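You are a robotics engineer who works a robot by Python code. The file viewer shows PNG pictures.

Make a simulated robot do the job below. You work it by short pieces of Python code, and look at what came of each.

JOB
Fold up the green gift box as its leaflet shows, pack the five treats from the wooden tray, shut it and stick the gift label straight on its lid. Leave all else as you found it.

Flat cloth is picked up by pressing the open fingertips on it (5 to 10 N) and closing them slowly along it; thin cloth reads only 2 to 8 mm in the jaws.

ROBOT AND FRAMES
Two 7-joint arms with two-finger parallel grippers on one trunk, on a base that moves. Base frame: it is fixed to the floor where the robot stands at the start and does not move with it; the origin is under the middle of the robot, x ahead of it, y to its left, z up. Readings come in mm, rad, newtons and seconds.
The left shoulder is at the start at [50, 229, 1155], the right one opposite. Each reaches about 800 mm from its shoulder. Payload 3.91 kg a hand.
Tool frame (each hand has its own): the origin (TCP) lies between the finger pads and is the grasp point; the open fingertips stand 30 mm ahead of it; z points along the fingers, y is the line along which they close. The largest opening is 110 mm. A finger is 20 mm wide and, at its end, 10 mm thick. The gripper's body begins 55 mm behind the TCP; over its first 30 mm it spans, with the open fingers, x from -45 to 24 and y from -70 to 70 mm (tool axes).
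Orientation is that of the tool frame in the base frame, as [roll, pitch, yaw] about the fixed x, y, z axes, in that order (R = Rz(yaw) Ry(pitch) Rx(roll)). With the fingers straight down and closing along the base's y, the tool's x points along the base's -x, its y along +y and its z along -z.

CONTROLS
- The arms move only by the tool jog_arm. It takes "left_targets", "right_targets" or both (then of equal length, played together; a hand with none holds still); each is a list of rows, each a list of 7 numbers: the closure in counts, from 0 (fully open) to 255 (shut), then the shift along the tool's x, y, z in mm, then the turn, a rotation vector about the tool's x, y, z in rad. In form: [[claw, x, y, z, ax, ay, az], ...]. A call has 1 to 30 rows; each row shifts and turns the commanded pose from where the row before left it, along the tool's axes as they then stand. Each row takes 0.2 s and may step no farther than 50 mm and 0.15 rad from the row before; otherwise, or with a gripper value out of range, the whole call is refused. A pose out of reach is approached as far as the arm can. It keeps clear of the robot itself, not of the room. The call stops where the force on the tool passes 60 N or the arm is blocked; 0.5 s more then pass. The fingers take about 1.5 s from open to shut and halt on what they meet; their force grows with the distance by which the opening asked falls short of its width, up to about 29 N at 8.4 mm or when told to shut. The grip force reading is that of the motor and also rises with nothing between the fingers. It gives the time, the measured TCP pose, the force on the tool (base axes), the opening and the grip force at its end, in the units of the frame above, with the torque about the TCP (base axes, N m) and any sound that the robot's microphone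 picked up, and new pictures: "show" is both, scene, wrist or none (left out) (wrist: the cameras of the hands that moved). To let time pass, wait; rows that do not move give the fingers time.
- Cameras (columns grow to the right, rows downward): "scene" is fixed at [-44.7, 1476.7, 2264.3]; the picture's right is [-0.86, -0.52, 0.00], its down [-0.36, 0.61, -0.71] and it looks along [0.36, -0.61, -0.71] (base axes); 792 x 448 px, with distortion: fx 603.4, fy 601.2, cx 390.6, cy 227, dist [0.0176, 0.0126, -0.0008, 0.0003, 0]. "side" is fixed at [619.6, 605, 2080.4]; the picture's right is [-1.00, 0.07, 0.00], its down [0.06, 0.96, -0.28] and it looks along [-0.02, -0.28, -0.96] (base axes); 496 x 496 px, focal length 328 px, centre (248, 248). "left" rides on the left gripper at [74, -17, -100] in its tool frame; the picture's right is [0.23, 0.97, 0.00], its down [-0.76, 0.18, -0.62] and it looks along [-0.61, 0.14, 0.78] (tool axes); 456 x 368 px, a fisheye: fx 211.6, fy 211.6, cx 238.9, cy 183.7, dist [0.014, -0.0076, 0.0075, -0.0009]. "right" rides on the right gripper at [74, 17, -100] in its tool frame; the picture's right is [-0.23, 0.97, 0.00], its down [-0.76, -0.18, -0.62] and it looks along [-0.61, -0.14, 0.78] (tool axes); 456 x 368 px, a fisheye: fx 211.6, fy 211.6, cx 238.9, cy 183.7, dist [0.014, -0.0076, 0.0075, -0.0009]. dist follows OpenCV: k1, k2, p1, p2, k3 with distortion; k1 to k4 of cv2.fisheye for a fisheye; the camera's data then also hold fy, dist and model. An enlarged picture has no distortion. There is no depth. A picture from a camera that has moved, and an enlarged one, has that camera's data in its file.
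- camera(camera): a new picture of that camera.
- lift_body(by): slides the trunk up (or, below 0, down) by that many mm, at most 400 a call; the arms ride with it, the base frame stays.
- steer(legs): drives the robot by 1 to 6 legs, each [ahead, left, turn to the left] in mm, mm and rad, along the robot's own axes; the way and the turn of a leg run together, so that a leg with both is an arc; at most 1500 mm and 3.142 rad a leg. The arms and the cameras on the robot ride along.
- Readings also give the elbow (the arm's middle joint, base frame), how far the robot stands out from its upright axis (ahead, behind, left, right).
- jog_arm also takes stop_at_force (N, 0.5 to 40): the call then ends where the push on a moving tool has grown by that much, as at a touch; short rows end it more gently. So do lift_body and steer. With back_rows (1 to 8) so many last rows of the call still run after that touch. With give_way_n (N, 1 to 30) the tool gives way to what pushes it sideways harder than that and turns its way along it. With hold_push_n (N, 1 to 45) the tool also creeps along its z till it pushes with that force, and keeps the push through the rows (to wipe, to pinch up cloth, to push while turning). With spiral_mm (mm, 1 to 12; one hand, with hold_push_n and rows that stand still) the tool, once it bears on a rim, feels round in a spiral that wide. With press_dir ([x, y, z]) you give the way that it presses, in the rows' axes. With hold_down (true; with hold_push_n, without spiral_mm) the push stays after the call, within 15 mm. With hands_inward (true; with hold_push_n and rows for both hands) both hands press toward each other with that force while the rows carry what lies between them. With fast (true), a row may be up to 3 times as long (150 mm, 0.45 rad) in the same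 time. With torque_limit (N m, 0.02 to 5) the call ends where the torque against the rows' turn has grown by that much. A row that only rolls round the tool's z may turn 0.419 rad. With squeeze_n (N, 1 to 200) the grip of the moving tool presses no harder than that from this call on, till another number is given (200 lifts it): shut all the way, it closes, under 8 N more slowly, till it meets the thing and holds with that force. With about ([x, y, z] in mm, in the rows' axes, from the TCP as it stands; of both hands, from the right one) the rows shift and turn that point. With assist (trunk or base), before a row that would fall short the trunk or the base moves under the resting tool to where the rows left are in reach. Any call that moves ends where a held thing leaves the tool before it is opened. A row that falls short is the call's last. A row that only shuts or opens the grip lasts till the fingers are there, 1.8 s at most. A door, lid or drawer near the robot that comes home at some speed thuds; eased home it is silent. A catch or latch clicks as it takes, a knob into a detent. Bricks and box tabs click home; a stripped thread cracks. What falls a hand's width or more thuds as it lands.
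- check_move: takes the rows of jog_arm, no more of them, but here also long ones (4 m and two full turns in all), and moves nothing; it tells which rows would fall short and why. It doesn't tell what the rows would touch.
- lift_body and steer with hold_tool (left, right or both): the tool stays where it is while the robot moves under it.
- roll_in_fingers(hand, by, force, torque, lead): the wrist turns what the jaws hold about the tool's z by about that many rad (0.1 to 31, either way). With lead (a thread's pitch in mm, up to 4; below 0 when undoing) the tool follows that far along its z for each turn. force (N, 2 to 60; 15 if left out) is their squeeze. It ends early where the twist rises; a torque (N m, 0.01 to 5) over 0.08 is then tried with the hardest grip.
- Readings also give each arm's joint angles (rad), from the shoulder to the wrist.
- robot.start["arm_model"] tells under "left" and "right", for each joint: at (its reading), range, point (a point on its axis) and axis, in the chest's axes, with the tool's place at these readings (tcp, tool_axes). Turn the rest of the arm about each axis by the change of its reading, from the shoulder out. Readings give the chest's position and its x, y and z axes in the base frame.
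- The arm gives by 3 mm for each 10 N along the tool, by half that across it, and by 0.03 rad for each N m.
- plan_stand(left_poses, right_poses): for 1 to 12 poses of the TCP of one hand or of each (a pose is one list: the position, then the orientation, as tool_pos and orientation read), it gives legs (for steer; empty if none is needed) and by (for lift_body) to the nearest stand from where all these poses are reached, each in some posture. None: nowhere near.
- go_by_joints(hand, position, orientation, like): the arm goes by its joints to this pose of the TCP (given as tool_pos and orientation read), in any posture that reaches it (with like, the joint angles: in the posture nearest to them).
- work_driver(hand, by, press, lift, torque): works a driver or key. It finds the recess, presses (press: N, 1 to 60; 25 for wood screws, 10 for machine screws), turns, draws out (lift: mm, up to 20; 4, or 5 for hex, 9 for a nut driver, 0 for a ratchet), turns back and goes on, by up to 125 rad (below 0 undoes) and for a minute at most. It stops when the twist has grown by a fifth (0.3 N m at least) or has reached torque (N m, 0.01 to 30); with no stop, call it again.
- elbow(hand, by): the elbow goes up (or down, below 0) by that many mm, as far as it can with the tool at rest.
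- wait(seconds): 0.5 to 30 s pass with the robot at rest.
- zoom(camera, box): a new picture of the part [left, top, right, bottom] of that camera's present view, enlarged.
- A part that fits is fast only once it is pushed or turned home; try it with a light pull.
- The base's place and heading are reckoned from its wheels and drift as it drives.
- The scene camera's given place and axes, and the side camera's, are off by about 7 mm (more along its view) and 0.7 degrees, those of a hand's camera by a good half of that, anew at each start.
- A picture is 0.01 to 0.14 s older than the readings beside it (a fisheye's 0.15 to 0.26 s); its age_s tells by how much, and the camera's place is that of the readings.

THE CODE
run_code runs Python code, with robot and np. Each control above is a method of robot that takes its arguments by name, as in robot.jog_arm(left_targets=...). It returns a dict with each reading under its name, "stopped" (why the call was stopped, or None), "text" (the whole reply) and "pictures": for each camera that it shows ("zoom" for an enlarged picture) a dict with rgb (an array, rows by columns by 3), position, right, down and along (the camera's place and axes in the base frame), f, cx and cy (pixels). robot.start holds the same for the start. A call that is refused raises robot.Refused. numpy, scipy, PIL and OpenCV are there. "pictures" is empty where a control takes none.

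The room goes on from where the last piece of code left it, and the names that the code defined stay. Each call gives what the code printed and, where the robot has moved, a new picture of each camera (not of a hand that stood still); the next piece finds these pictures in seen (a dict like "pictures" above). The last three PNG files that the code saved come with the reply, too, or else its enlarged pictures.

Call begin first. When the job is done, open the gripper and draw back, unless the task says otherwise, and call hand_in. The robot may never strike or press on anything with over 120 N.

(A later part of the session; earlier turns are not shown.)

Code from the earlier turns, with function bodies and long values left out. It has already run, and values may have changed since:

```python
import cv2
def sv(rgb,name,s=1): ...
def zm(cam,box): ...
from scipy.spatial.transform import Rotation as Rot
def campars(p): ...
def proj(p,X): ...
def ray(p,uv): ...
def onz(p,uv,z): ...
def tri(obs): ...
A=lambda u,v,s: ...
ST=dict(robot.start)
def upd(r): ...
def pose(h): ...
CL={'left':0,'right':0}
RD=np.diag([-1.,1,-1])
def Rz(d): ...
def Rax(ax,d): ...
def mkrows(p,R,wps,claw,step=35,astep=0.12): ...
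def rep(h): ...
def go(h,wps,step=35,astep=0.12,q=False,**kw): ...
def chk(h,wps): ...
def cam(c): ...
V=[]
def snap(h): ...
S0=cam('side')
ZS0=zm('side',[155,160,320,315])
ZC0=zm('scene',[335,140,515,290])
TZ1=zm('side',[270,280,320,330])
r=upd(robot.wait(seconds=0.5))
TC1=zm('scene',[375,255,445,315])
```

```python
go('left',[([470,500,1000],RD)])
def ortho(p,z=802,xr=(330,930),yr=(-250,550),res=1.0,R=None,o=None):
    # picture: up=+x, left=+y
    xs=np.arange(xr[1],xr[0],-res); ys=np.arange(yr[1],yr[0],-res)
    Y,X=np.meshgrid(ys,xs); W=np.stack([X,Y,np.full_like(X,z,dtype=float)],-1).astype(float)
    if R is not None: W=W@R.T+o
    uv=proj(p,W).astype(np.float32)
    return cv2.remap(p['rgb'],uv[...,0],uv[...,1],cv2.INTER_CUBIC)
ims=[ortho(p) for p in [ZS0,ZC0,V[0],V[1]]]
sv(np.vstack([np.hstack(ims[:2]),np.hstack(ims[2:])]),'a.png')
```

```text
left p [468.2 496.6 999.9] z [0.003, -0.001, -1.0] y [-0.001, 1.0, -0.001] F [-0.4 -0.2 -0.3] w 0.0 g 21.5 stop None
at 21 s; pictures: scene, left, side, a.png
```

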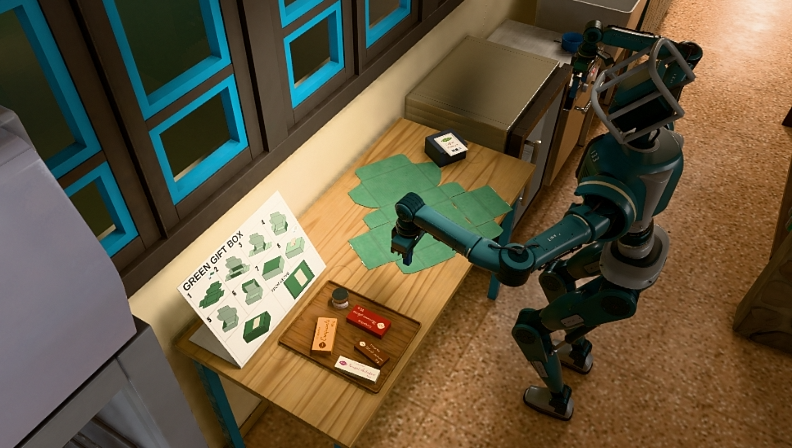

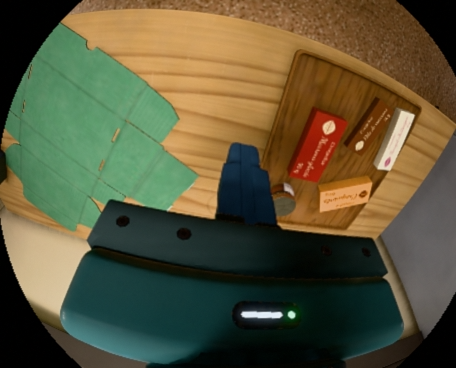

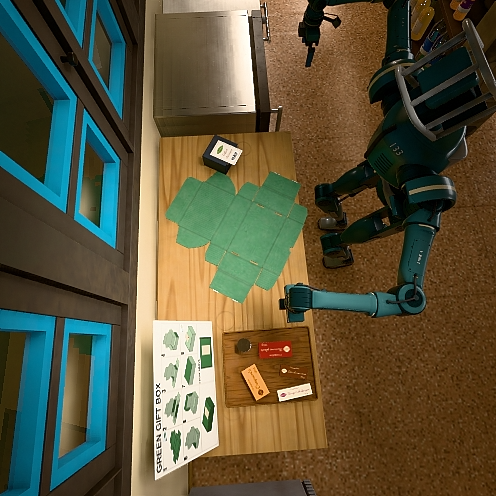

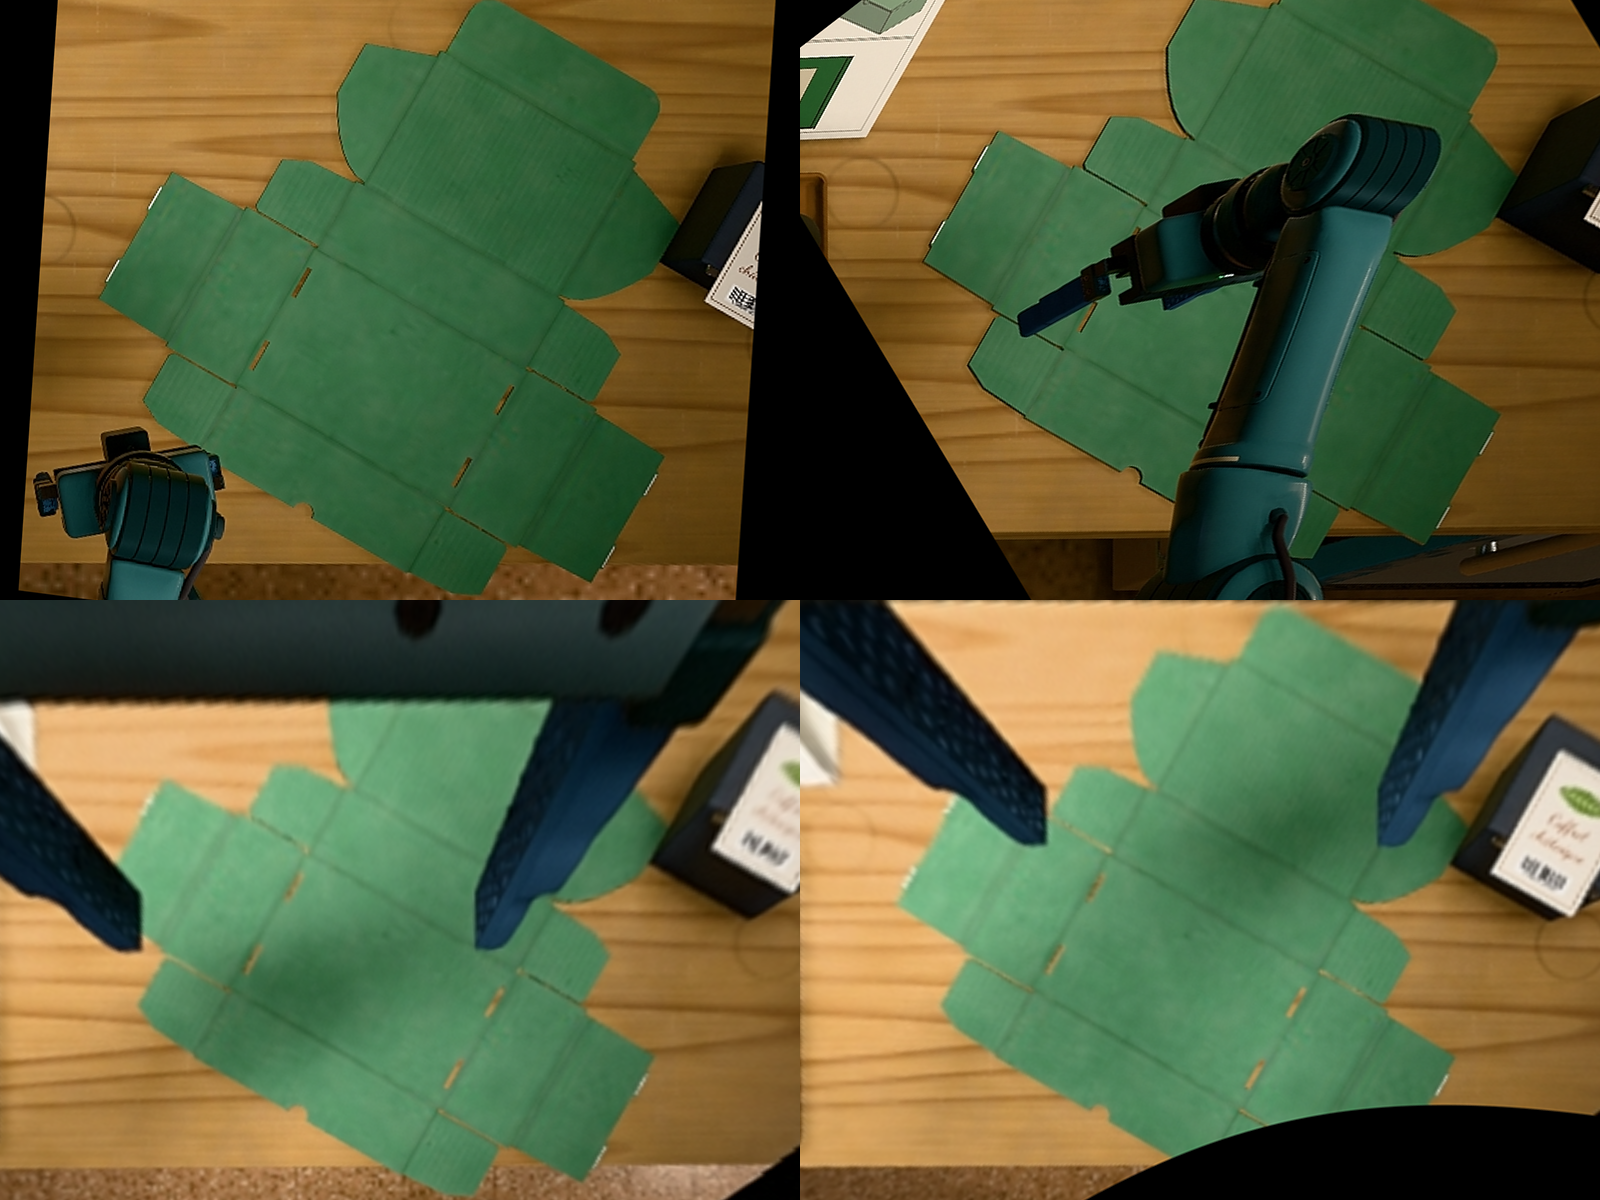

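```python
go('left',[([420,380,1080],RD,0)])
r=upd(robot.steer(legs=[[0,200,0]])); print(r['text'])
chk('right',[([430,0,1080],RD)])
```

```text
left p [ 419.1  384.6 1081.5] z [0.003, 0.007, -1.0] y [0.011, 1.0, 0.007] F [ 1.2  1.  -0.2] w 106.4 g 0.6 stop None
t: 24.7
left_tool_pos: [418.4, 577.3, 1079.7]
left_orientation: [3.137, 0.002, 3.13]
left_contact_force: [-0.3, 0.2, 0.0]
left_torque: [0.0, -0.02, -0.01]
left_width: 110.2
left_grasp_force: 0.1
left_joint angles: [1.758, 1.246, -1.424, 1.773, -1.447, 1.874, -2.599]
left_elbow: [166.4, 706.8, 1179.6]
right_tool_pos: [313.5, -280.3, 1084.8]
right_orientation: [-3.141, -0.001, 3.141]
right_contact_force: [-0.1, 0.4, 0.1]
right_torque: [-0.01, -0.01, -0.02]
right_width: 109.7
right_grasp_force: 0.1
right_joint angles: [0.517, 1.888, -0.332, 1.929, 1.902, -1.662, 0.241]
right_elbow: [20.5, -330.3, 1240.4]
trunk travel left (down, up): [-373.0, 130.0]
robot x, y, heading: [-4.0, 192.1, -0.002]
stands out: [466.0, 295.0, 579.0, 589.0]
chest position: [-1.0, 193.6, 1154.1]
chest axes: [[1.0, -0.0016, 0.0], [0.0016, 1.0, -0.0004], [0.0, 0.0004, 1.0]]
every row is in reach
at 25 s; pictures: scene, right, left, side
```

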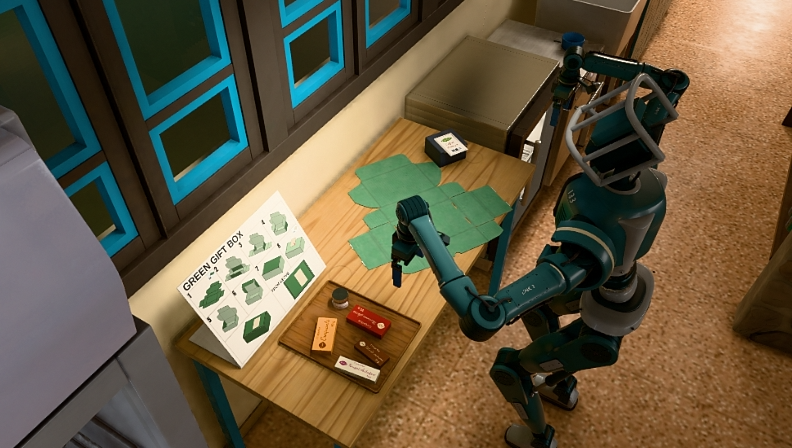

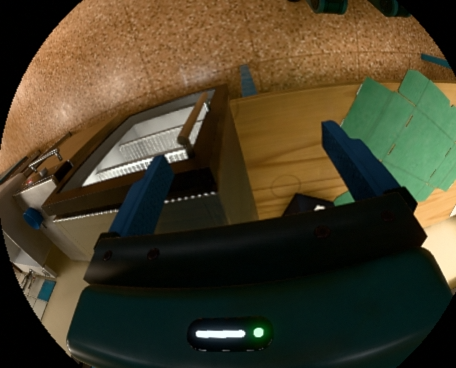

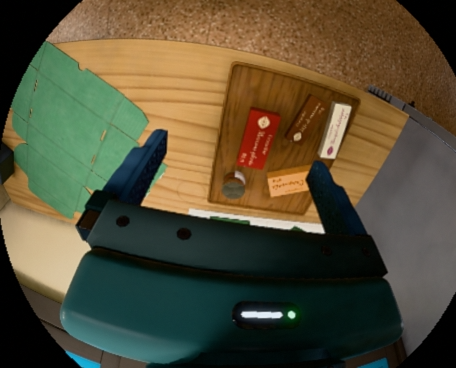

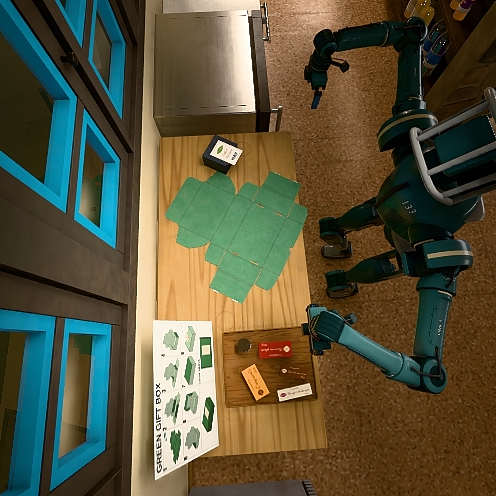

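```python
r=upd(robot.steer(legs=[[60,0,0]])); print(r['robot x, y, heading'])
ZS0=zm('side',[155,160,320,315]); ZC0=zm('scene',[335,140,515,290])
ZSt=[zm('side',b) for b in ([160,165,243,248],[230,165,313,248],[165,228,248,311],[228,228,311,311])]
V=[]
def snap2(h):
    robot.wait(seconds=0.5); upd(robot.wait(seconds=0.5))
    p=cam(h); p['tool']=pose(h); p['hand']=h; V.append(p)
for pos,yaw in [([520,330,1000],0),([560,200,980],-30),([600,250,1050],-60),([560,150,930],10),([500,250,900],-40)]:
    go('left',[(pos,Rz(yaw)@RD)]); snap2('left')
go('left',[([500,250,1000],None),([470,520,1050],RD)])
go('right',[([430,0,1080],RD)])
for pos,yaw in [([520,50,1000],0),([560,200,980],30),([600,150,1050],60),([560,230,930],-10),([540,130,900],40)]:
    go('right',[(pos,Rz(yaw)@RD)]); snap2('right')
go('right',[([540,130,1000],None),([430,-100,1050],RD)])
sv(np.vstack([np.hstack([v['rgb'] for v in V[:5]]),np.hstack([v['rgb'] for v in V[5:]])]),'a.png',0.8)
```

```text
[57.1, 193.3, -0.005]
left p [520.7 330.6 998.5] z [-0.0, 0.004, -1.0] y [-0.001, 1.0, 0.004] F [-1.2  0.  -0.7] w 110.2 g 0.0 stop None
left p [559.5 198.4 981.5] z [-0.009, -0.001, -1.0] y [0.495, 0.869, -0.006] F [-0.4  0.2 -0.3] w 110.2 g 0.1 stop None
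left p [ 587.5  234.2 1029.9] z [0.0, -0.001, -1.0] y [0.769, 0.639, -0.001] F [0.  0.4 0.3] w 110.2 g 0.0 stop None
left p [558.8 149.7 928.4] z [0.005, 0.005, -1.0] y [-0.163, 0.987, 0.004] F [ 0.7  0.1 -0.5] w 110.2 g 0.1 stop None
left p [498.6 247.1 898.8] z [-0.006, -0.002, -1.0] y [0.639, 0.77, -0.006] F [-0.3 -1.2  0. ] w 110.2 g 0.0 stop None
left p [ 470.4  521.6 1049.2] z [0.002, -0.004, -1.0] y [0.004, 1.0, -0.004] F [ 0.7 -0.4 -0.3] w 110.2 g 0.1 stop None
right p [ 429.7   -1.1 1079.1] z [-0.002, 0.001, -1.0] y [0.004, 1.0, 0.001] F [ 0.1 -0.3  0.8] w 109.7 g 0.0 stop None
right p [ 518.3   49.3 1000. ] z [-0.001, 0.002, -1.0] y [-0.004, 1.0, 0.002] F [-0.2 -0.8 -0.1] w 109.7 g 0.1 stop None
right p [ 519.   53. 1000.] z [0.004, 0.003, -1.0] y [-0.024, 1.0, 0.003] F [ 0.3 -0.3  0.2] w 109.7 g 0.0 stop None
right p [520.1  53.5 999.9] z [0.004, 0.004, -1.0] y [-0.032, 0.999, 0.004] F [ 0.5 -0.9  0. ] w 109.7 g 0.2 stop None
right p [519.4  54.5 999. ] z [0.004, 0.004, -1.0] y [-0.032, 0.999, 0.004] F [1.2 0.8 0.3] w 109.7 g 0.0 stop None
right p [519.6  54.5 997.8] z [0.009, 0.008, -1.0] y [-0.05, 0.999, 0.008] F [ 0.6 -0.2 -0.5] w 109.7 g 0.0 stop None
right p [519.3  55.  998.8] z [0.009, 0.008, -1.0] y [-0.051, 0.999, 0.008] F [-0.9 -0.9  0.1] w 109.7 g 0.0 stop None
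at 53 s; pictures: scene, right, left, side, a.png
```

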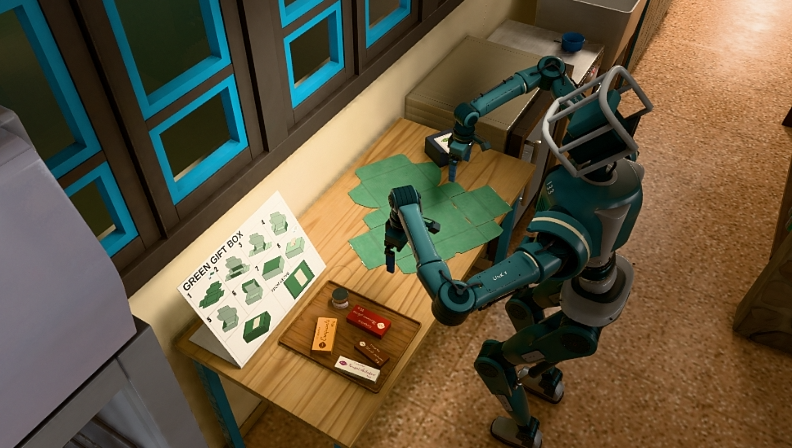

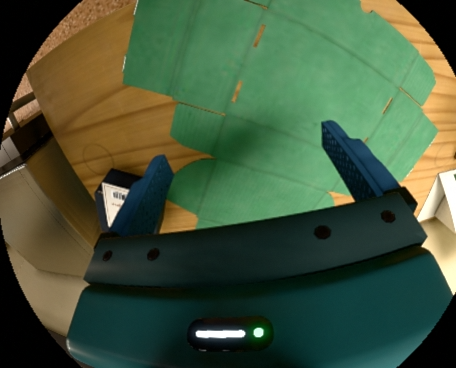

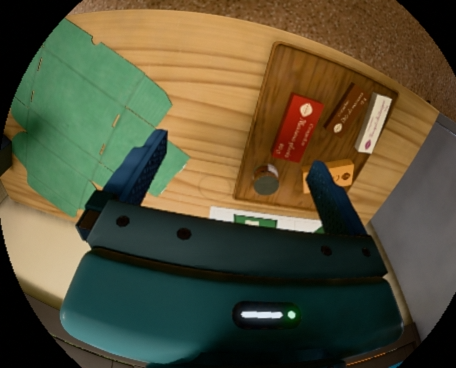

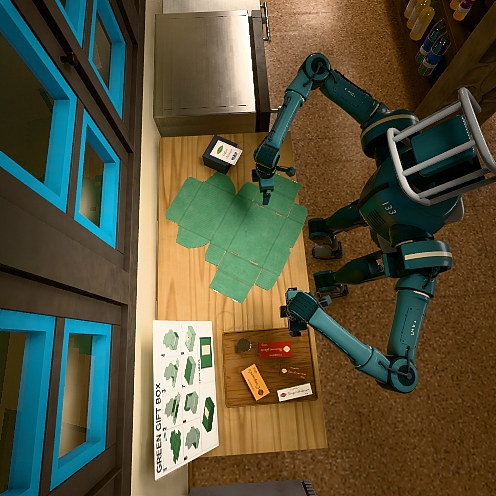

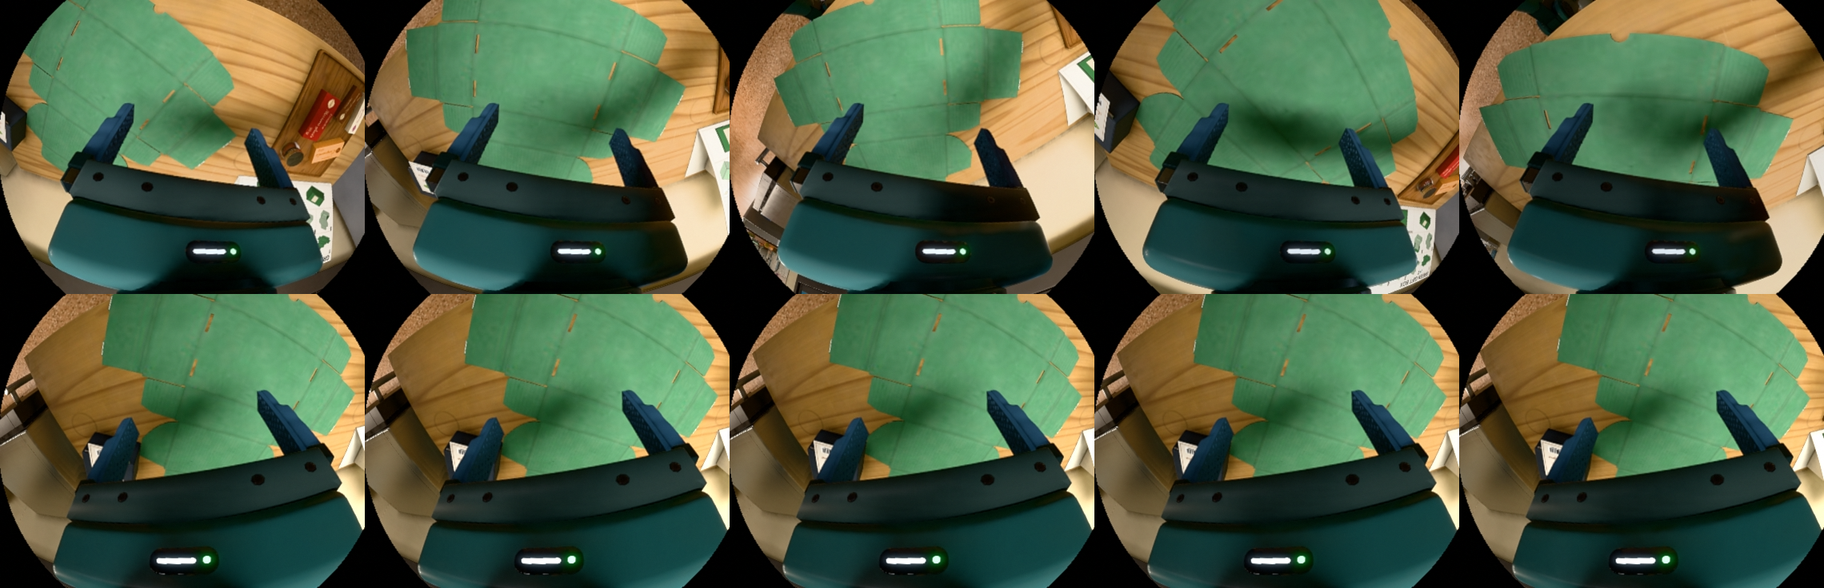

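```python
print(ST['text'])
chk('right',[([540,130,1000],RD)])
chk('right',[([430,-100,1050],RD)])
```

```text
t: 53.3
left_tool_pos: [470.2, 521.9, 1049.4]
left_orientation: [-3.137, 0.002, 3.14]
left_contact_force: [-0.3, -0.7, 0.5]
left_torque: [0.02, 0.0, 0.02]
left_width: 110.2
left_grasp_force: 0.0
left_joint angles: [1.719, 1.204, -1.473, 1.913, -1.438, 1.77, -2.416]
left_elbow: [236.1, 704.6, 1176.6]
right_tool_pos: [519.3, 55.0, 998.8]
right_orientation: [3.134, 0.009, -3.091]
right_contact_force: [-0.9, -0.9, 0.1]
right_torque: [-0.01, 0.02, -0.03]
right_width: 109.7
right_grasp_force: 0.0
right_joint angles: [-1.161, 2.56, 1.141, 1.754, 1.873, -1.316, 1.012]
right_elbow: [355.1, -190.8, 1257.4]
right hand out of reach, approached as far as the arm can: row 1 (row 1: joint 1, 2 at its end (1 is at the shoulder); short by 26.0 mm and 0.0 rad)
right joints allow a turn about the tool's z of: [1.92, -4.014]
trunk travel left (down, up): [-375.0, 128.0]
robot x, y, heading: [57.4, 193.3, -0.005]
stands out: [507.0, 295.0, 575.0, 453.0]
chest position: [58.2, 192.8, 1155.1]
chest axes: [[1.0, -0.003, 0.0], [0.003, 1.0, 0.0], [0.0, 0.0, 1.0]]
right hand would fall short: row 1 (row 1: joint 1, 2 at its end (1 is at the shoulder); short by 77.0 mm and 0.035 rad; another posture of the arm reaches the last pose; with assist the robot looks for a place from which the rows are in reach)
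every row is in reach
at 53 s; pictures: scene, side
```

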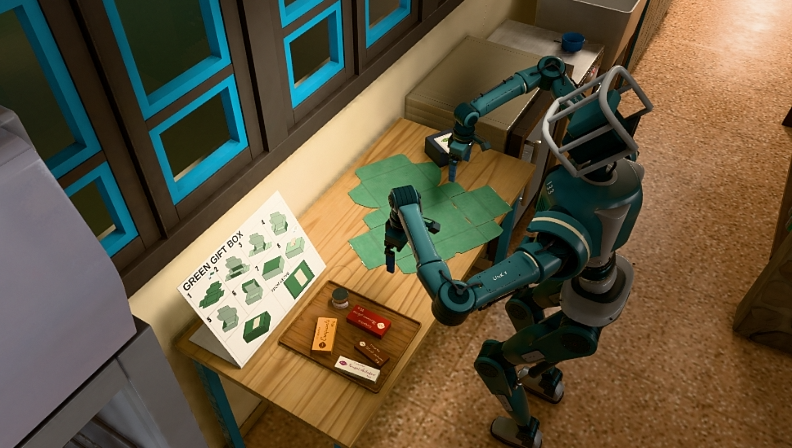

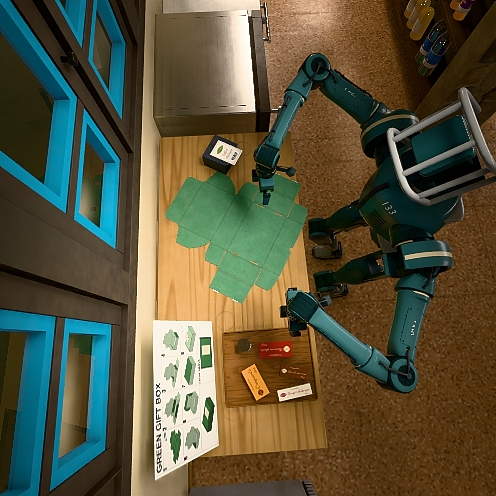

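```python
AM=robot.start['arm_model']
def fk(h,q,chest=None,allp=False):
    m=AM[h]; R=np.eye(3); t=np.zeros(3); pts=[]; axs=[]
    for i in range(7):
        a=np.array(m['axis'][i]); a=a/np.linalg.norm(a); p=np.array(m['point'][i])
        pts.append(R@p+t); axs.append(R@a)
        Ri=Rot.from_rotvec(a*(q[i]-m['at'][i])).as_matrix()
        t=t+R@(p-Ri@p); R=R@Ri
    c=np.array(ST['chest position']) if chest is None else chest; C=np.array(ST['chest axes']).T
    P=C@(R@np.array(m['tcp'])+t)+c; RR=C@R@np.array(m['tool_axes']).T
    if allp: return P,RR,np.array(pts)@C.T+c,np.array(axs)@C.T
    return P,RR
for h in('left','right'):
    print(fk(h,ST[h+'_joint angles']),pose(h))
from scipy.optimize import least_squares
def ik(h,p,R,q0,w=3.):
    rg=np.array(AM[h]['range']); q0=np.clip(q0,rg[:,0]+.01,rg[:,1]-.01)
    f=lambda q:(lambda P,RR:np.r_[P-p,200*Rot.from_matrix(RR@R.T).as_rotvec(),w*(q-q0)])(*fk(h,q))
    s=least_squares(f,q0,bounds=(rg[:,0],rg[:,1])); return s.x,np.linalg.norm(s.fun[:6])
np.set_printoptions(precision=2)
for h,p in(('left',[470,520,1050]),('right',[470,-100,1050]),('right',[520,200,830]),('left',[520,200,830])):
  for q0 in([1.72,1.2,-1.47,1.91,1.70,-1.77,0.72],[1.72,1.2,-1.47,1.91,-1.44,1.77,-2.42]):
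    q,e=ik(h,np.array(p),RD,np.array(q0)); print(h,q,e,fk(h,q,allp=True)[2][3])
```

```text
(array([ 470.4,  522.4, 1049.5]), array([[-1.,  0.,  0.],
       [ 0.,  1., -0.],
       [-0., -0., -1.]])) (array([ 470.2,  521.9, 1049.4]), array([[-1.,  0.,  0.],
       [ 0.,  1., -0.],
       [-0., -0., -1.]]))
(array([519.3,  54.7, 998.3]), array([[-1., -0.,  0.],
       [-0.,  1.,  0.],
       [-0.,  0., -1.]])) (array([519.3,  55. , 998.8]), array([[-1. , -0.1,  0. ],
       [-0.1,  1. ,  0. ],
       [-0. ,  0. , -1. ]]))
left [ 1.72  1.2  -1.47  1.92  1.7  -1.77  0.74] 0.0011806951163334466 [ 239.68  702.61 1176.58]
left [ 1.72  1.2  -1.47  1.92 -1.44  1.77 -2.4 ] 0.0011064187273646172 [ 239.69  702.6  1176.61]
right [ 1.72  1.11 -1.47  1.94  1.72 -1.76  0.84] 0.008579680387348012 [ 259.43 -306.11 1180.08]
right [ 1.72  1.11 -1.47  1.94 -1.42  1.76 -2.3 ] 0.008465702422202152 [ 259.42 -306.12 1180.07]
right [ 1.31  0.18 -1.65  1.39  1.34 -1.4   1.24] 0.06498765482424305 [ 405.31  -72.62 1074.63]
right [ 1.31  0.18 -1.65  1.39 -1.8   1.4  -1.9 ] 0.0649765614528149 [ 405.34  -72.62 1074.73]
left [ 1.31  0.23 -1.65  1.43  1.34 -1.4   1.24] 0.06134589372670743 [ 404.69  472.32 1074.84]
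left [ 1.31  0.23 -1.65  1.43 -1.81  1.4  -1.91] 0.06133568873397254 [ 404.72  472.29 1074.94]
at 53 s; pictures: none, as the robot has not moved
```

```python
def rep(h):
    p,R=pose(h)
    ex=[l for l in ST['text'].split('\n') if not any(l.startswith(s) for s in('t:','left_','right_','left joints','right joints','trunk travel','robot x','stands out','chest '))]
    print(h,'p',np.round(p,1),'z',np.round(R[:,2],2).tolist(),'y',np.round(R[:,1],2).tolist(),'F',np.array(ST[h+'_contact_force']),'w',round(ST[h+'_width'],1),'g',round(ST[h+'_grasp_force'],1),'|',' '.join(ex)[:400])
def short(r): return ('out of reach' in r['text']) or ('fell short' in r['text']) or bool(r['stopped'])
def go(h,wps,step=35,astep=0.12,q=False,**kw):
    p,R=pose(h); rows,CL[h]=mkrows(p,R,wps,CL[h],step,astep)
    for i in range(0,len(rows),30):
        r=upd(robot.jog_arm(**{h+'_targets':rows[i:i+30]},**kw))
        if short(r): break
    if not q or short(r): rep(h)
    return r
def rpy(R): return [float(x) for x in Rot.from_matrix(R).as_euler('xyz')]
def gbj(h,p,R,q0):
    q,e=ik(h,np.array(p,float),R,np.array(q0,float)); 
    r=upd(robot.go_by_joints(hand=h,position=[float(x) for x in p],orientation=rpy(R),like=[float(x) for x in q])); rep(h); print(ST[h+'_joint angles'])
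QN=[1.72,1.1,-1.47,1.92,1.70,-1.77,0.8]
go('right',[([440,-60,1100],RD)])
gbj('right',[450,-60,1100],RD,QN)
go('left',[([450,500,1100],RD)])
gbj('left',[450,490,1100],RD,QN)
```

```text
right p [ 441.6  -58.3 1100.1] z [0.0, 0.0, -1.0] y [-0.0, 1.0, 0.0] F [ 0.   0.4 -0.8] w 109.7 g 0.0 | 
right p [ 450.7  -59.7 1100. ] z [-0.0, -0.0, -1.0] y [0.0, 1.0, -0.0] F [ 0.2 -0.1 -0.5] w 109.7 g 0.1 | 
[1.782, 1.018, -1.368, 1.976, 1.833, -1.874, 1.009]
left p [ 449.2  501.2 1099.8] z [0.0, -0.0, -1.0] y [0.0, 1.0, -0.0] F [-0.7  0.4  0.3] w 110.2 g 0.1 | 
left p [ 448.7  490.7 1098.9] z [0.0, -0.0, -1.0] y [0.0, 1.0, -0.0] F [ 0.1 -0.2 -0.1] w 110.2 g 0.1 | 
[1.864, 1.145, -1.47, 1.963, 1.831, -1.857, 0.866]
at 67 s; pictures: scene, right, left, side
```

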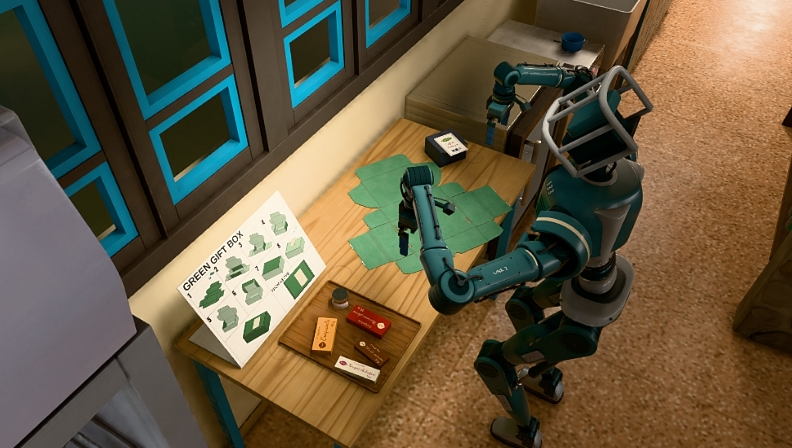

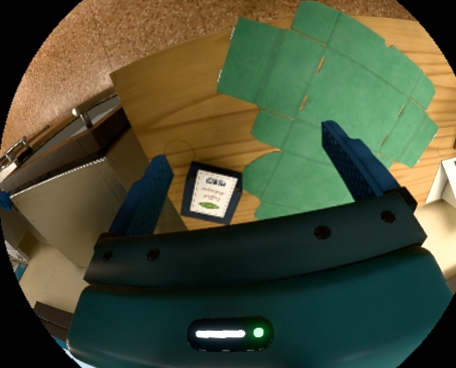

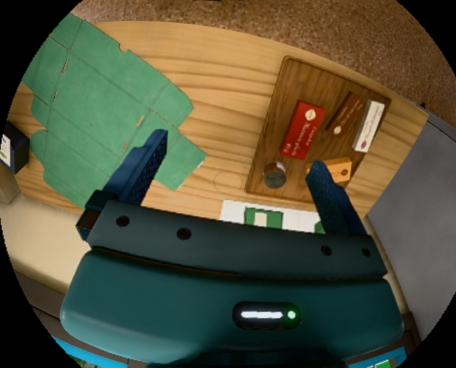

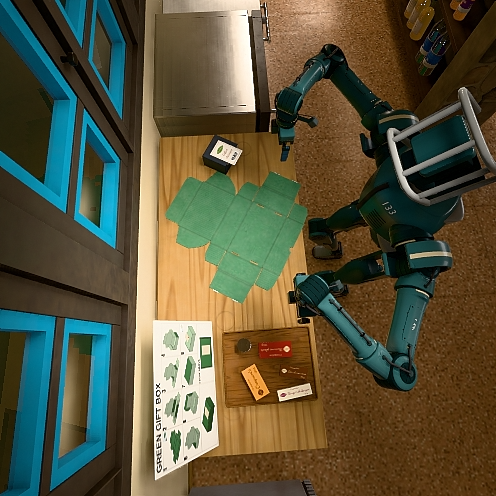

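```python
V=V[:6]
for pos,yaw in [([560,200,980],30),([580,150,1030],60),([560,230,930],-10),([540,130,900],-45),([600,100,980],-70)]:
    go('right',[(pos,Rz(yaw)@RD)]); snap2('right')
go('right',[([540,50,1020],RD),([450,-100,1050],RD)])
for pos,yaw in [([540,300,960],50),([620,260,1000],20)]:
    go('left',[(pos,Rz(yaw)@RD)]); snap2('left')
go('left',[([450,520,1050],RD)])
ZS0=zm('side',[155,160,320,315]); ZC0=zm('scene',[335,140,515,290])
ims=[ortho(p,res=2) for p in V]
ims+= [ortho(ZS0,res=2),ortho(ZC0,res=2)]
sv(np.vstack([np.hstack(ims[i:i+5]) for i in (0,5,10)]),'a.png')
```

```text
right p [559.2 200.7 980.8] z [-0.0, -0.0, -1.0] y [-0.5, 0.87, 0.0] F [-0.1 -1.   0.3] w 109.7 g 0.0 | 
right p [ 581.8  149.5 1029. ] z [0.0, 0.0, -1.0] y [-0.87, 0.5, 0.0] F [-0.8  0.   0.4] w 109.7 g 0.1 | 
right p [560.2 230.8 931.5] z [-0.0, -0.01, -1.0] y [0.18, 0.98, -0.01] F [-0.1 -0.5  0. ] w 109.7 g 0.1 | 
right p [538.7 128.1 898.4] z [0.01, 0.01, -1.0] y [0.71, 0.71, 0.01] F [-0.1  0.5  1.1] w 109.7 g 0.0 | 
right p [600.5 100.1 981.1] z [0.0, -0.0, -1.0] y [0.94, 0.34, 0.0] F [ 0.8 -0.4 -0.1] w 109.7 g 0.0 | 
right p [ 446.1 -100.1 1051.4] z [-0.01, -0.0, -1.0] y [0.0, 1.0, -0.0] F [-0.5  0.1  0.6] w 109.7 g 0.1 | 
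left p [539.6 302.4 957.3] z [-0.01, -0.0, -1.0] y [-0.77, 0.64, 0.0] F [0.1 0.3 0. ] w 110.2 g 0.0 | 
left p [ 620.4  257.9 1004.1] z [-0.0, 0.01, -1.0] y [-0.34, 0.94, 0.01] F [0.5 0.5 0.3] w 110.2 g 0.0 | 
left p [ 451.3  519.3 1047.9] z [0.01, -0.01, -1.0] y [0.0, 1.0, -0.01] F [-0.2 -0.7 -0.2] w 110.2 g 0.1 |
at 93 s; pictures: scene, right, left, side, a.png
```

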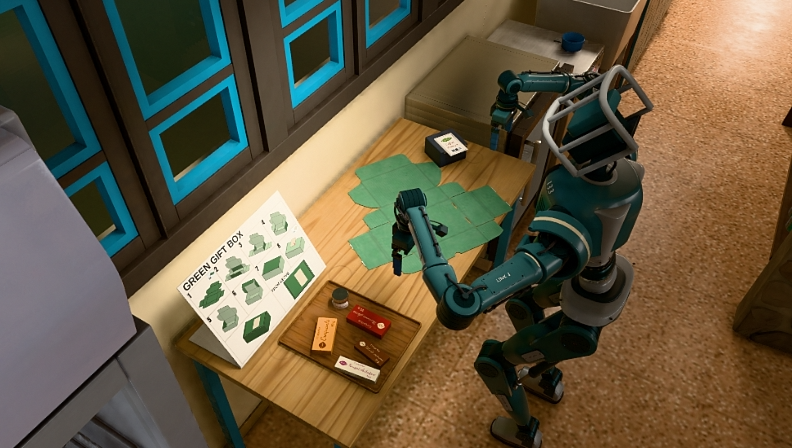

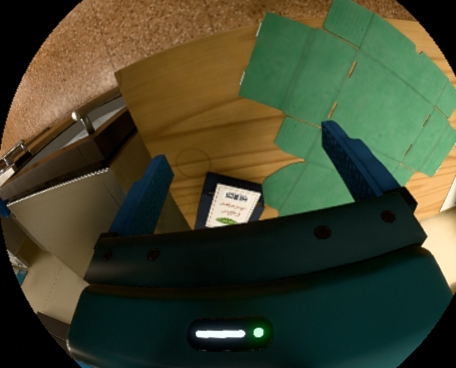

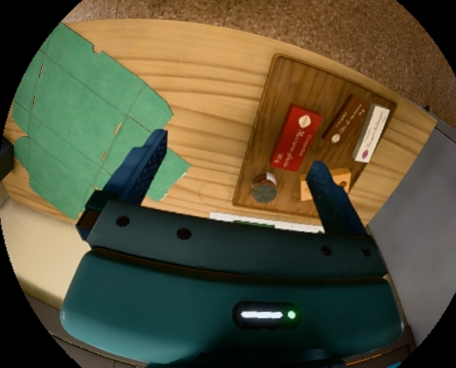

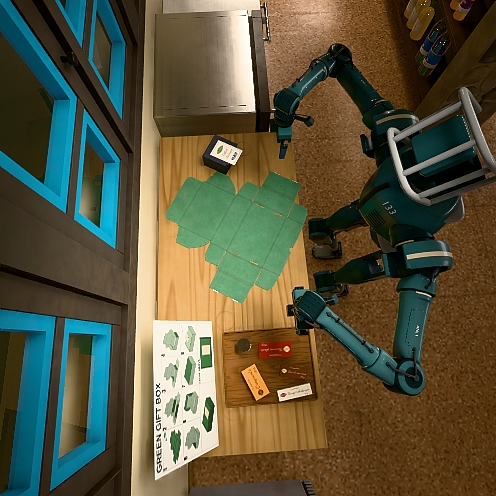

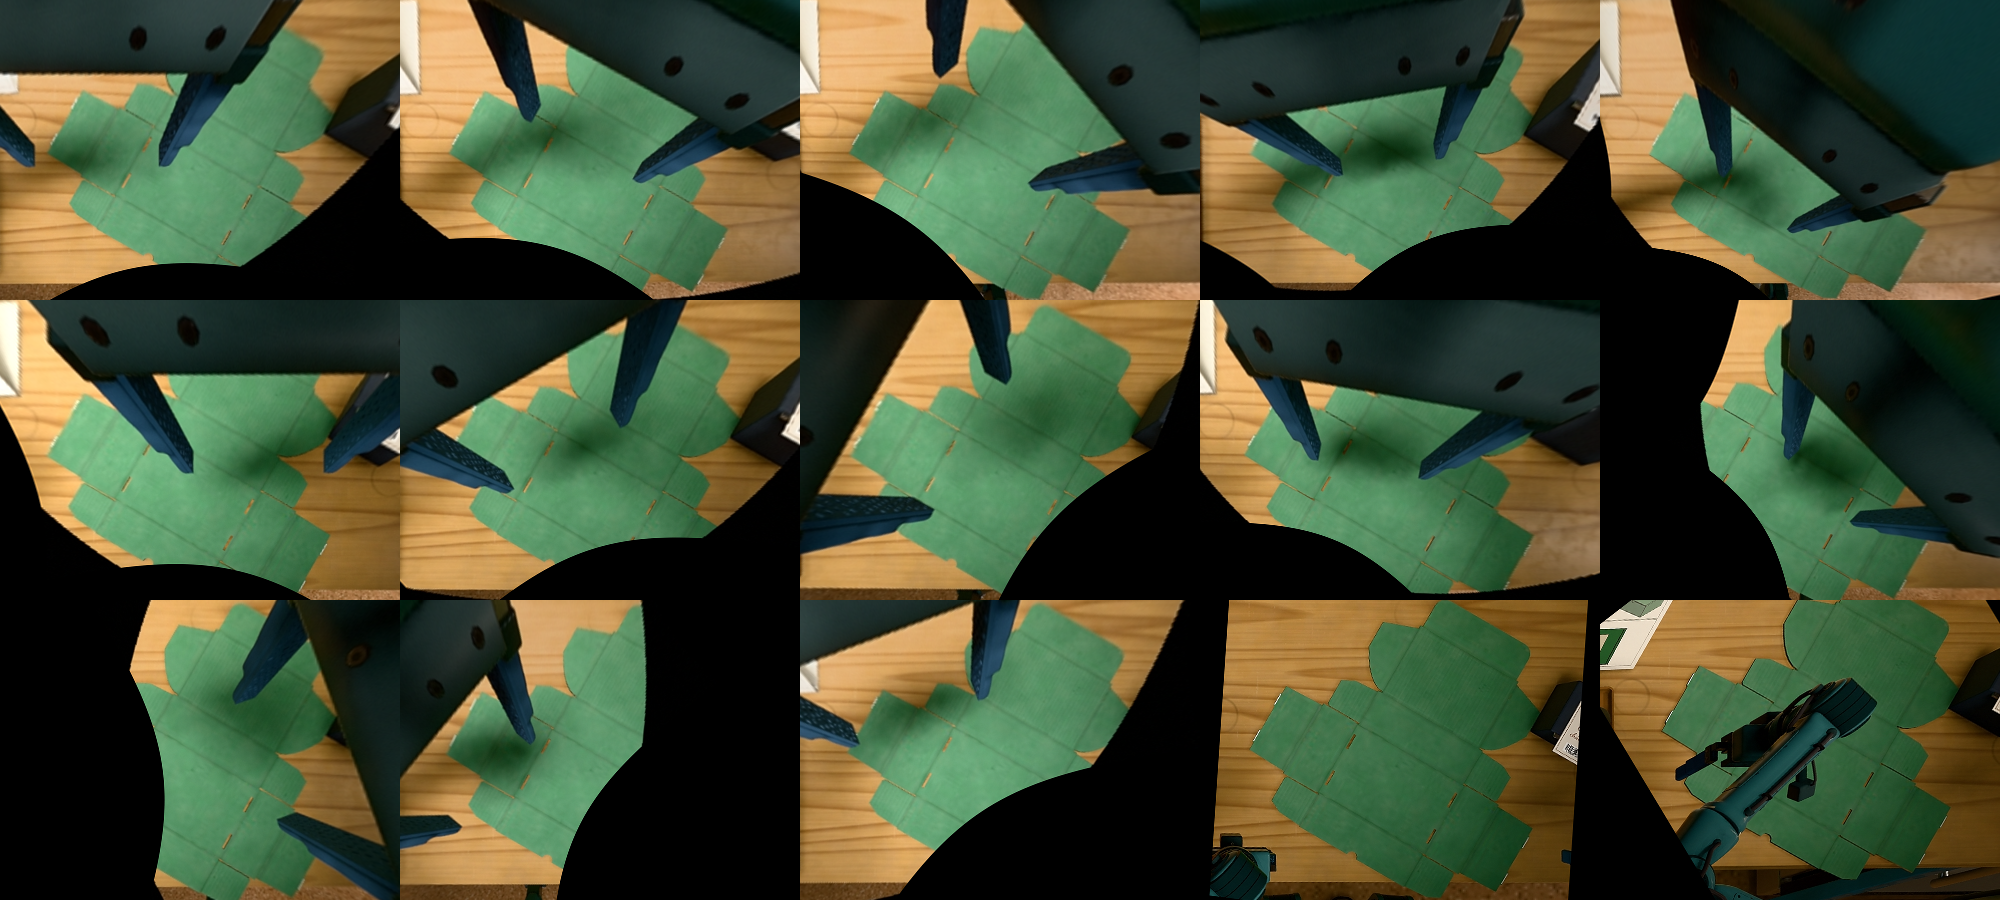

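```python
def chroma(im):
    f=im.astype(np.float32)+1; c=(f[...,1]-f[...,0])/(f[...,1]+f[...,0]); 
    bad=((f[...,2]>f[...,1]*0.95)|(f.sum(-1)<45))
    return cv2.GaussianBlur(np.clip(c,-0.15,0.2),(0,0),1.2),bad
ref,rb=chroma(ortho(ZS0))
pts=cv2.goodFeaturesToTrack(ref,90,0.03,14,blockSize=11)[:,0]
o2w=lambda u,v:np.array([930-v,550-u,802.])
hw=18
pts=[(int(u),int(v)) for u,v in pts if hw<u<800-hw and hw<v<600-hw and not rb[int(v)-hw:int(v)+hw+1,int(u)-hw:int(u)+hw+1].mean()>0.03 and ref[int(v)-hw:int(v)+hw+1,int(u)-hw:int(u)+hw+1].max()>0.15 and 60<u<700]
print(len(pts))
views=V+[ZC0]; obs=[]
for j,p in enumerate(views):
    im,bad=chroma(ortho(p)); n=0
    du0,dv0=(0,0) if j<len(V) else (28,-40); s=16
    im=cv2.copyMakeBorder(im,100,100,100,100,cv2.BORDER_CONSTANT,0); bad=np.pad(bad,100,constant_values=True)
    for i,(u,v) in enumerate(pts):
        T=ref[v-hw:v+hw+1,u-hw:u+hw+1]; U=u+100+du0; W=v+100+dv0
        m=cv2.matchTemplate(im[W-hw-s:W+hw+s+1,U-hw-s:U+hw+s+1],T,cv2.TM_CCOEFF_NORMED)
        _,mx,_,(a,b)=cv2.minMaxLoc(m)
        if mx<0.9 or a in(0,2*s) or b in(0,2*s): continue
        if bad[W+b-s-hw:W+b-s+hw+1,U+a-s-hw:U+a-s+hw+1].mean()>0.03: continue
        da=0.5*(m[b,a-1]-m[b,a+1])/(m[b,a-1]-2*m[b,a]+m[b,a+1]); db=0.5*(m[b-1,a]-m[b+1,a])/(m[b-1,a]-2*m[b,a]+m[b+1,a])
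        obs.append((j,i,proj(p,o2w(u+du0+a+da-s,v+dv0+b+db-s)))); n+=1
    print(j,n,end='; ')
views.append(ZS0)
for i,(u,v) in enumerate(pts): obs.append((len(views)-1,i,proj(ZS0,o2w(u,v))))
names=[v['hand'] for v in V]+['scene','side']
def corr(p,d):
    c,M=campars(p); q=dict(p)
    q['position']=c+M.T@d[:3]; M2=Rot.from_rotvec(d[3:]/1000).as_matrix()@M
    q['right'],q['down'],q['along']=M2; return q
order=['left','right','scene','side']
oj=np.array([o[0] for o in obs]); oi=np.array([o[1] for o in obs]); ouv=np.array([o[2] for o in obs])
def resid(x,pri=True):
    D=x[:24].reshape(4,6); E=x[24:24+3*len(V)].reshape(-1,3); X=x[24+3*len(V):].reshape(-1,2); out=[]
    X=np.c_[X,np.full(len(X),802.)]
    for j,p in enumerate(views):
        q=corr(p,D[order.index(names[j])]); k=oj==j
        if j<len(V): q['position']=q['position']+E[j]
        out.append(((proj(q,X[oi[k]])-ouv[k])/0.5).ravel())
    if not pri: return out
    sig=np.array([[4,4,4,7,7,7]]*2+[[7,7,14,14,14,14]]*2)
    return np.r_[np.concatenate(out),(D/sig).ravel(),(E/0.5).ravel()]
x0=np.r_[np.zeros(24+3*len(V)),np.array([o2w(u,v)[:2] for u,v in pts]).ravel()]
s=least_squares(resid,x0,loss='soft_l1')
CAL=dict(zip(order,s.x[:24].reshape(4,6))); print(CAL); print(s.x[24:24+3*len(V)].reshape(-1,3).std(0))
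print([round(float(np.median(np.abs(o))*0.5),2) for o in resid(s.x,False) if len(o)])
```

```text
47
0 28; 1 35; 2 35; 3 21; 4 27; 5 27; 6 23; 7 25; 8 22; 9 17; 10 20; 11 24; 12 21; 13 31; {'left': array([-1.03, -1.06, -7.36,  1.8 ,  2.49, -4.57]), 'right': array([-2.27,  1.1 ,  3.8 ,  8.71, -4.78, -1.66]), 'scene': array([ -1.63,   5.11, -13.75,  16.07, -13.03,  -1.48]), 'side': array([ 1.99, -1.51, -4.22,  3.77, -4.99,  1.68])}
[0.53 0.55 0.81]
[0.09, 0.14, 0.14, 0.1, 0.2, 0.13, 0.14, 0.13, 0.17, 0.27, 0.14, 0.14, 0.13, 0.22, 0.1]
at 93 s; pictures: none, as the robot has not moved
```

```python
def C_(p,name): 
    q=corr(p,CAL[name]); q['name']=name; return q
def zc(name,box): return C_(zm(name,box),name)
def zat(name,X,half,hh=None):
    p=C_(cam(name),name); u,v=proj(p,np.array(X,float)); H,W=p['rgb'].shape[:2]; hh=hh or half
    b=[max(0,u-half),max(0,v-hh),min(W,u+half),min(H,v+hh)]
    return zc(name,[int(round(x)) for x in b])
def draw(p,lines,s=1.5,col=(255,0,255),im=None):
    if im is None: im=cv2.resize(p['rgb'],None,fx=s,fy=s,interpolation=cv2.INTER_CUBIC)
    for L in lines:
        L=np.array(L,float)
        if len(L)>1: L=np.concatenate([np.linspace(a,b,6) for a,b in zip(L[:-1],L[1:])])
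        uv=np.clip((proj(p,L)+.5)*s-.5,-5000,5000)
        if len(L)==1: cv2.circle(im,tuple(np.round(uv[0]).astype(int).tolist()),3,col,1)
        else: cv2.polylines(im,[np.round(uv*16).astype(np.int32)],False,col,1,cv2.LINE_AA,4)
    return im
def fingers(h):
    p,R=pose(h); w=ST[h+'_width']/2; out=[]
    for sg in(1,-1):
        out.append([p+R@np.array([x,sg*y,30]) for x,y in[(-10,w),(10,w),(10,w+10),(-10,w+10),(-10,w)]])
    return out
ims=[]
for h in('left','right'):
    row=[]
    for L in fingers(h):
        z=zat(h,L[1],45); row.append(draw(z,[L],1.0))
    ims.append(np.hstack(row))
sv(np.hstack(ims),'a.png')
Zs=C_(ZS0,'side')
X=s.x[24+3*len(V):].reshape(-1,2)
sv(ortho(Zs,res=0.6,xr=(320,940),yr=(-140,470)),'b.png')
```

```text
at 93 s; pictures: a.png, b.png
```

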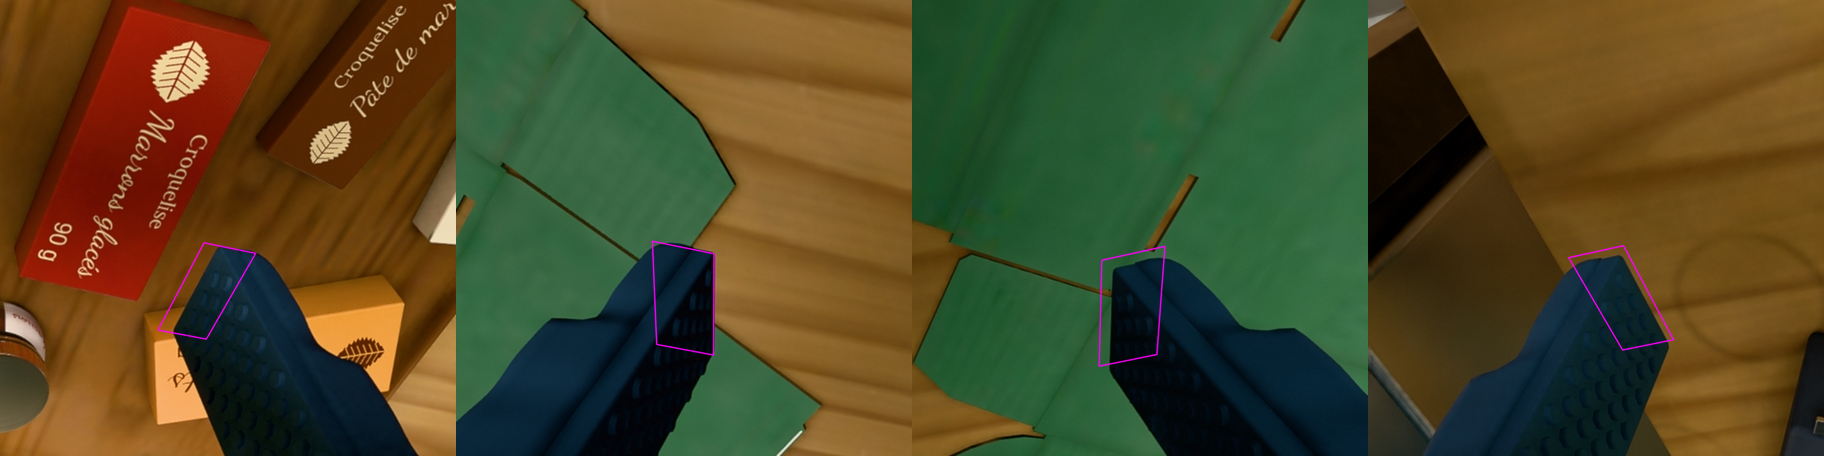

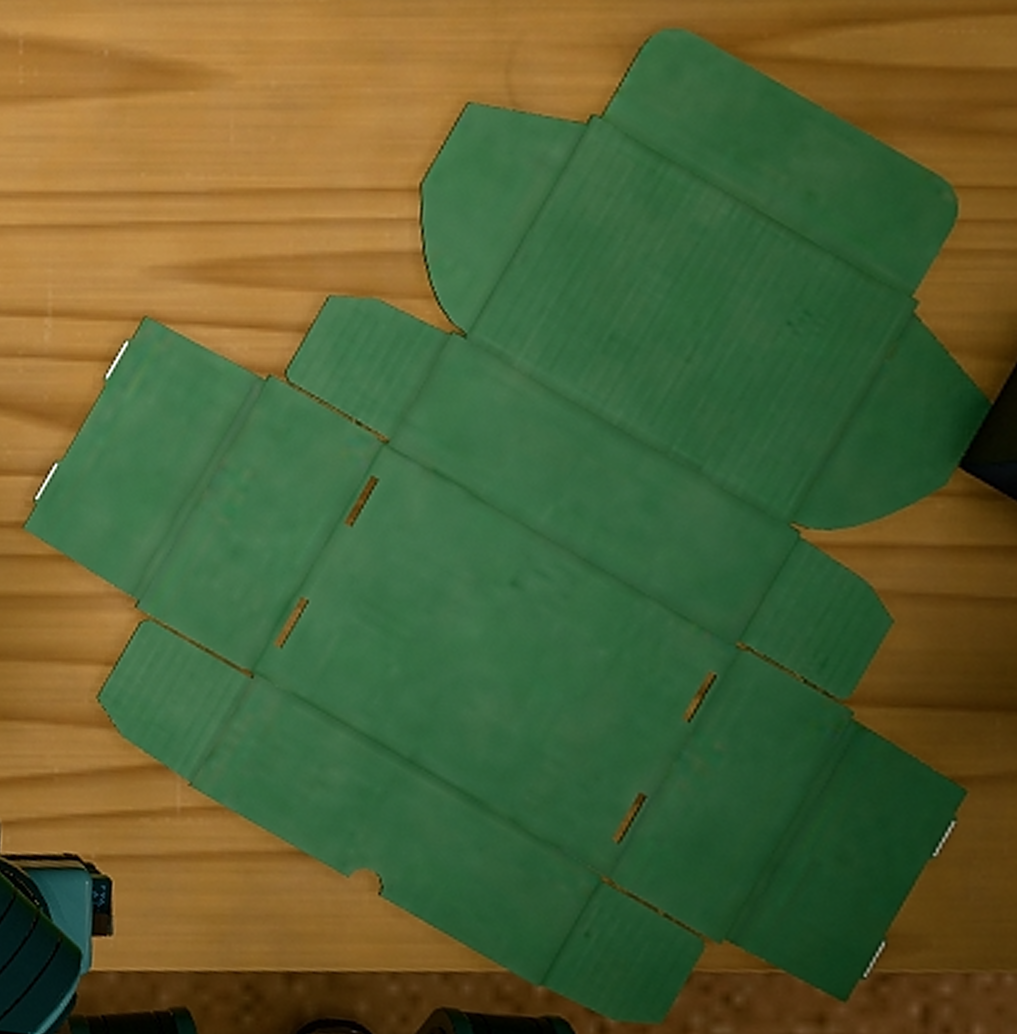

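```python
Rb=Rz(-30); ob=np.array([544.15,172.25,0])
def orthomix(ps,**kw):
    acc=None
    for p in ps:
        im=ortho(p,**kw); 
        q=dict(p); m=np.zeros_like(p['rgb']); m[6:-6,6:-6]=255; q['rgb']=m; mk=ortho(q,**kw)[...,0]>250
        if acc is None: acc=im
        else: acc[mk]=im[mk]
    return acc
def grid(im,xr,yr,res,st=20):
    im=im.copy(); ov=im.copy()
    for x in range(int(np.ceil(xr[0]/st))*st,int(xr[1]),st):
        v=int(round((xr[1]-x)/res)); cv2.line(ov,(0,v),(im.shape[1],v),(255,255,255),1); 
    for y in range(int(np.ceil(yr[0]/st))*st,int(yr[1]),st):
        u=int(round((yr[1]-y)/res)); cv2.line(ov,(u,0),(u,im.shape[0]),(255,255,255),1)
    im=cv2.addWeighted(im,0.8,ov,0.2,0)
    for x in range(int(np.ceil(xr[0]/st))*st,int(xr[1]),st): cv2.putText(im,str(x),(2,int((xr[1]-x)/res)+4),0,0.4,(255,255,0),1)
    for y in range(int(np.ceil(yr[0]/st))*st,int(yr[1]),st): cv2.putText(im,str(y),(int((yr[1]-y)/res)-12,12),0,0.4,(255,255,0),1)
    return im
T=[Zs]+[C_(p,'side') for p in ZSt]
def gam(im,g=0.7): return (255*(im/255.)**g).astype(np.uint8)
im=orthomix(T,R=Rb,o=ob,xr=(-170,170),yr=(-300,300),res=1/3); sv(grid(gam(im),(-170,170),(-300,300),1/3),'a.png')
im=orthomix(T,R=Rb,o=ob,xr=(100,400),yr=(-220,220),res=1/3); sv(grid(gam(im),(100,400),(-220,220),1/3),'b.png')
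```

```text
at 93 s; pictures: a.png, b.png
```

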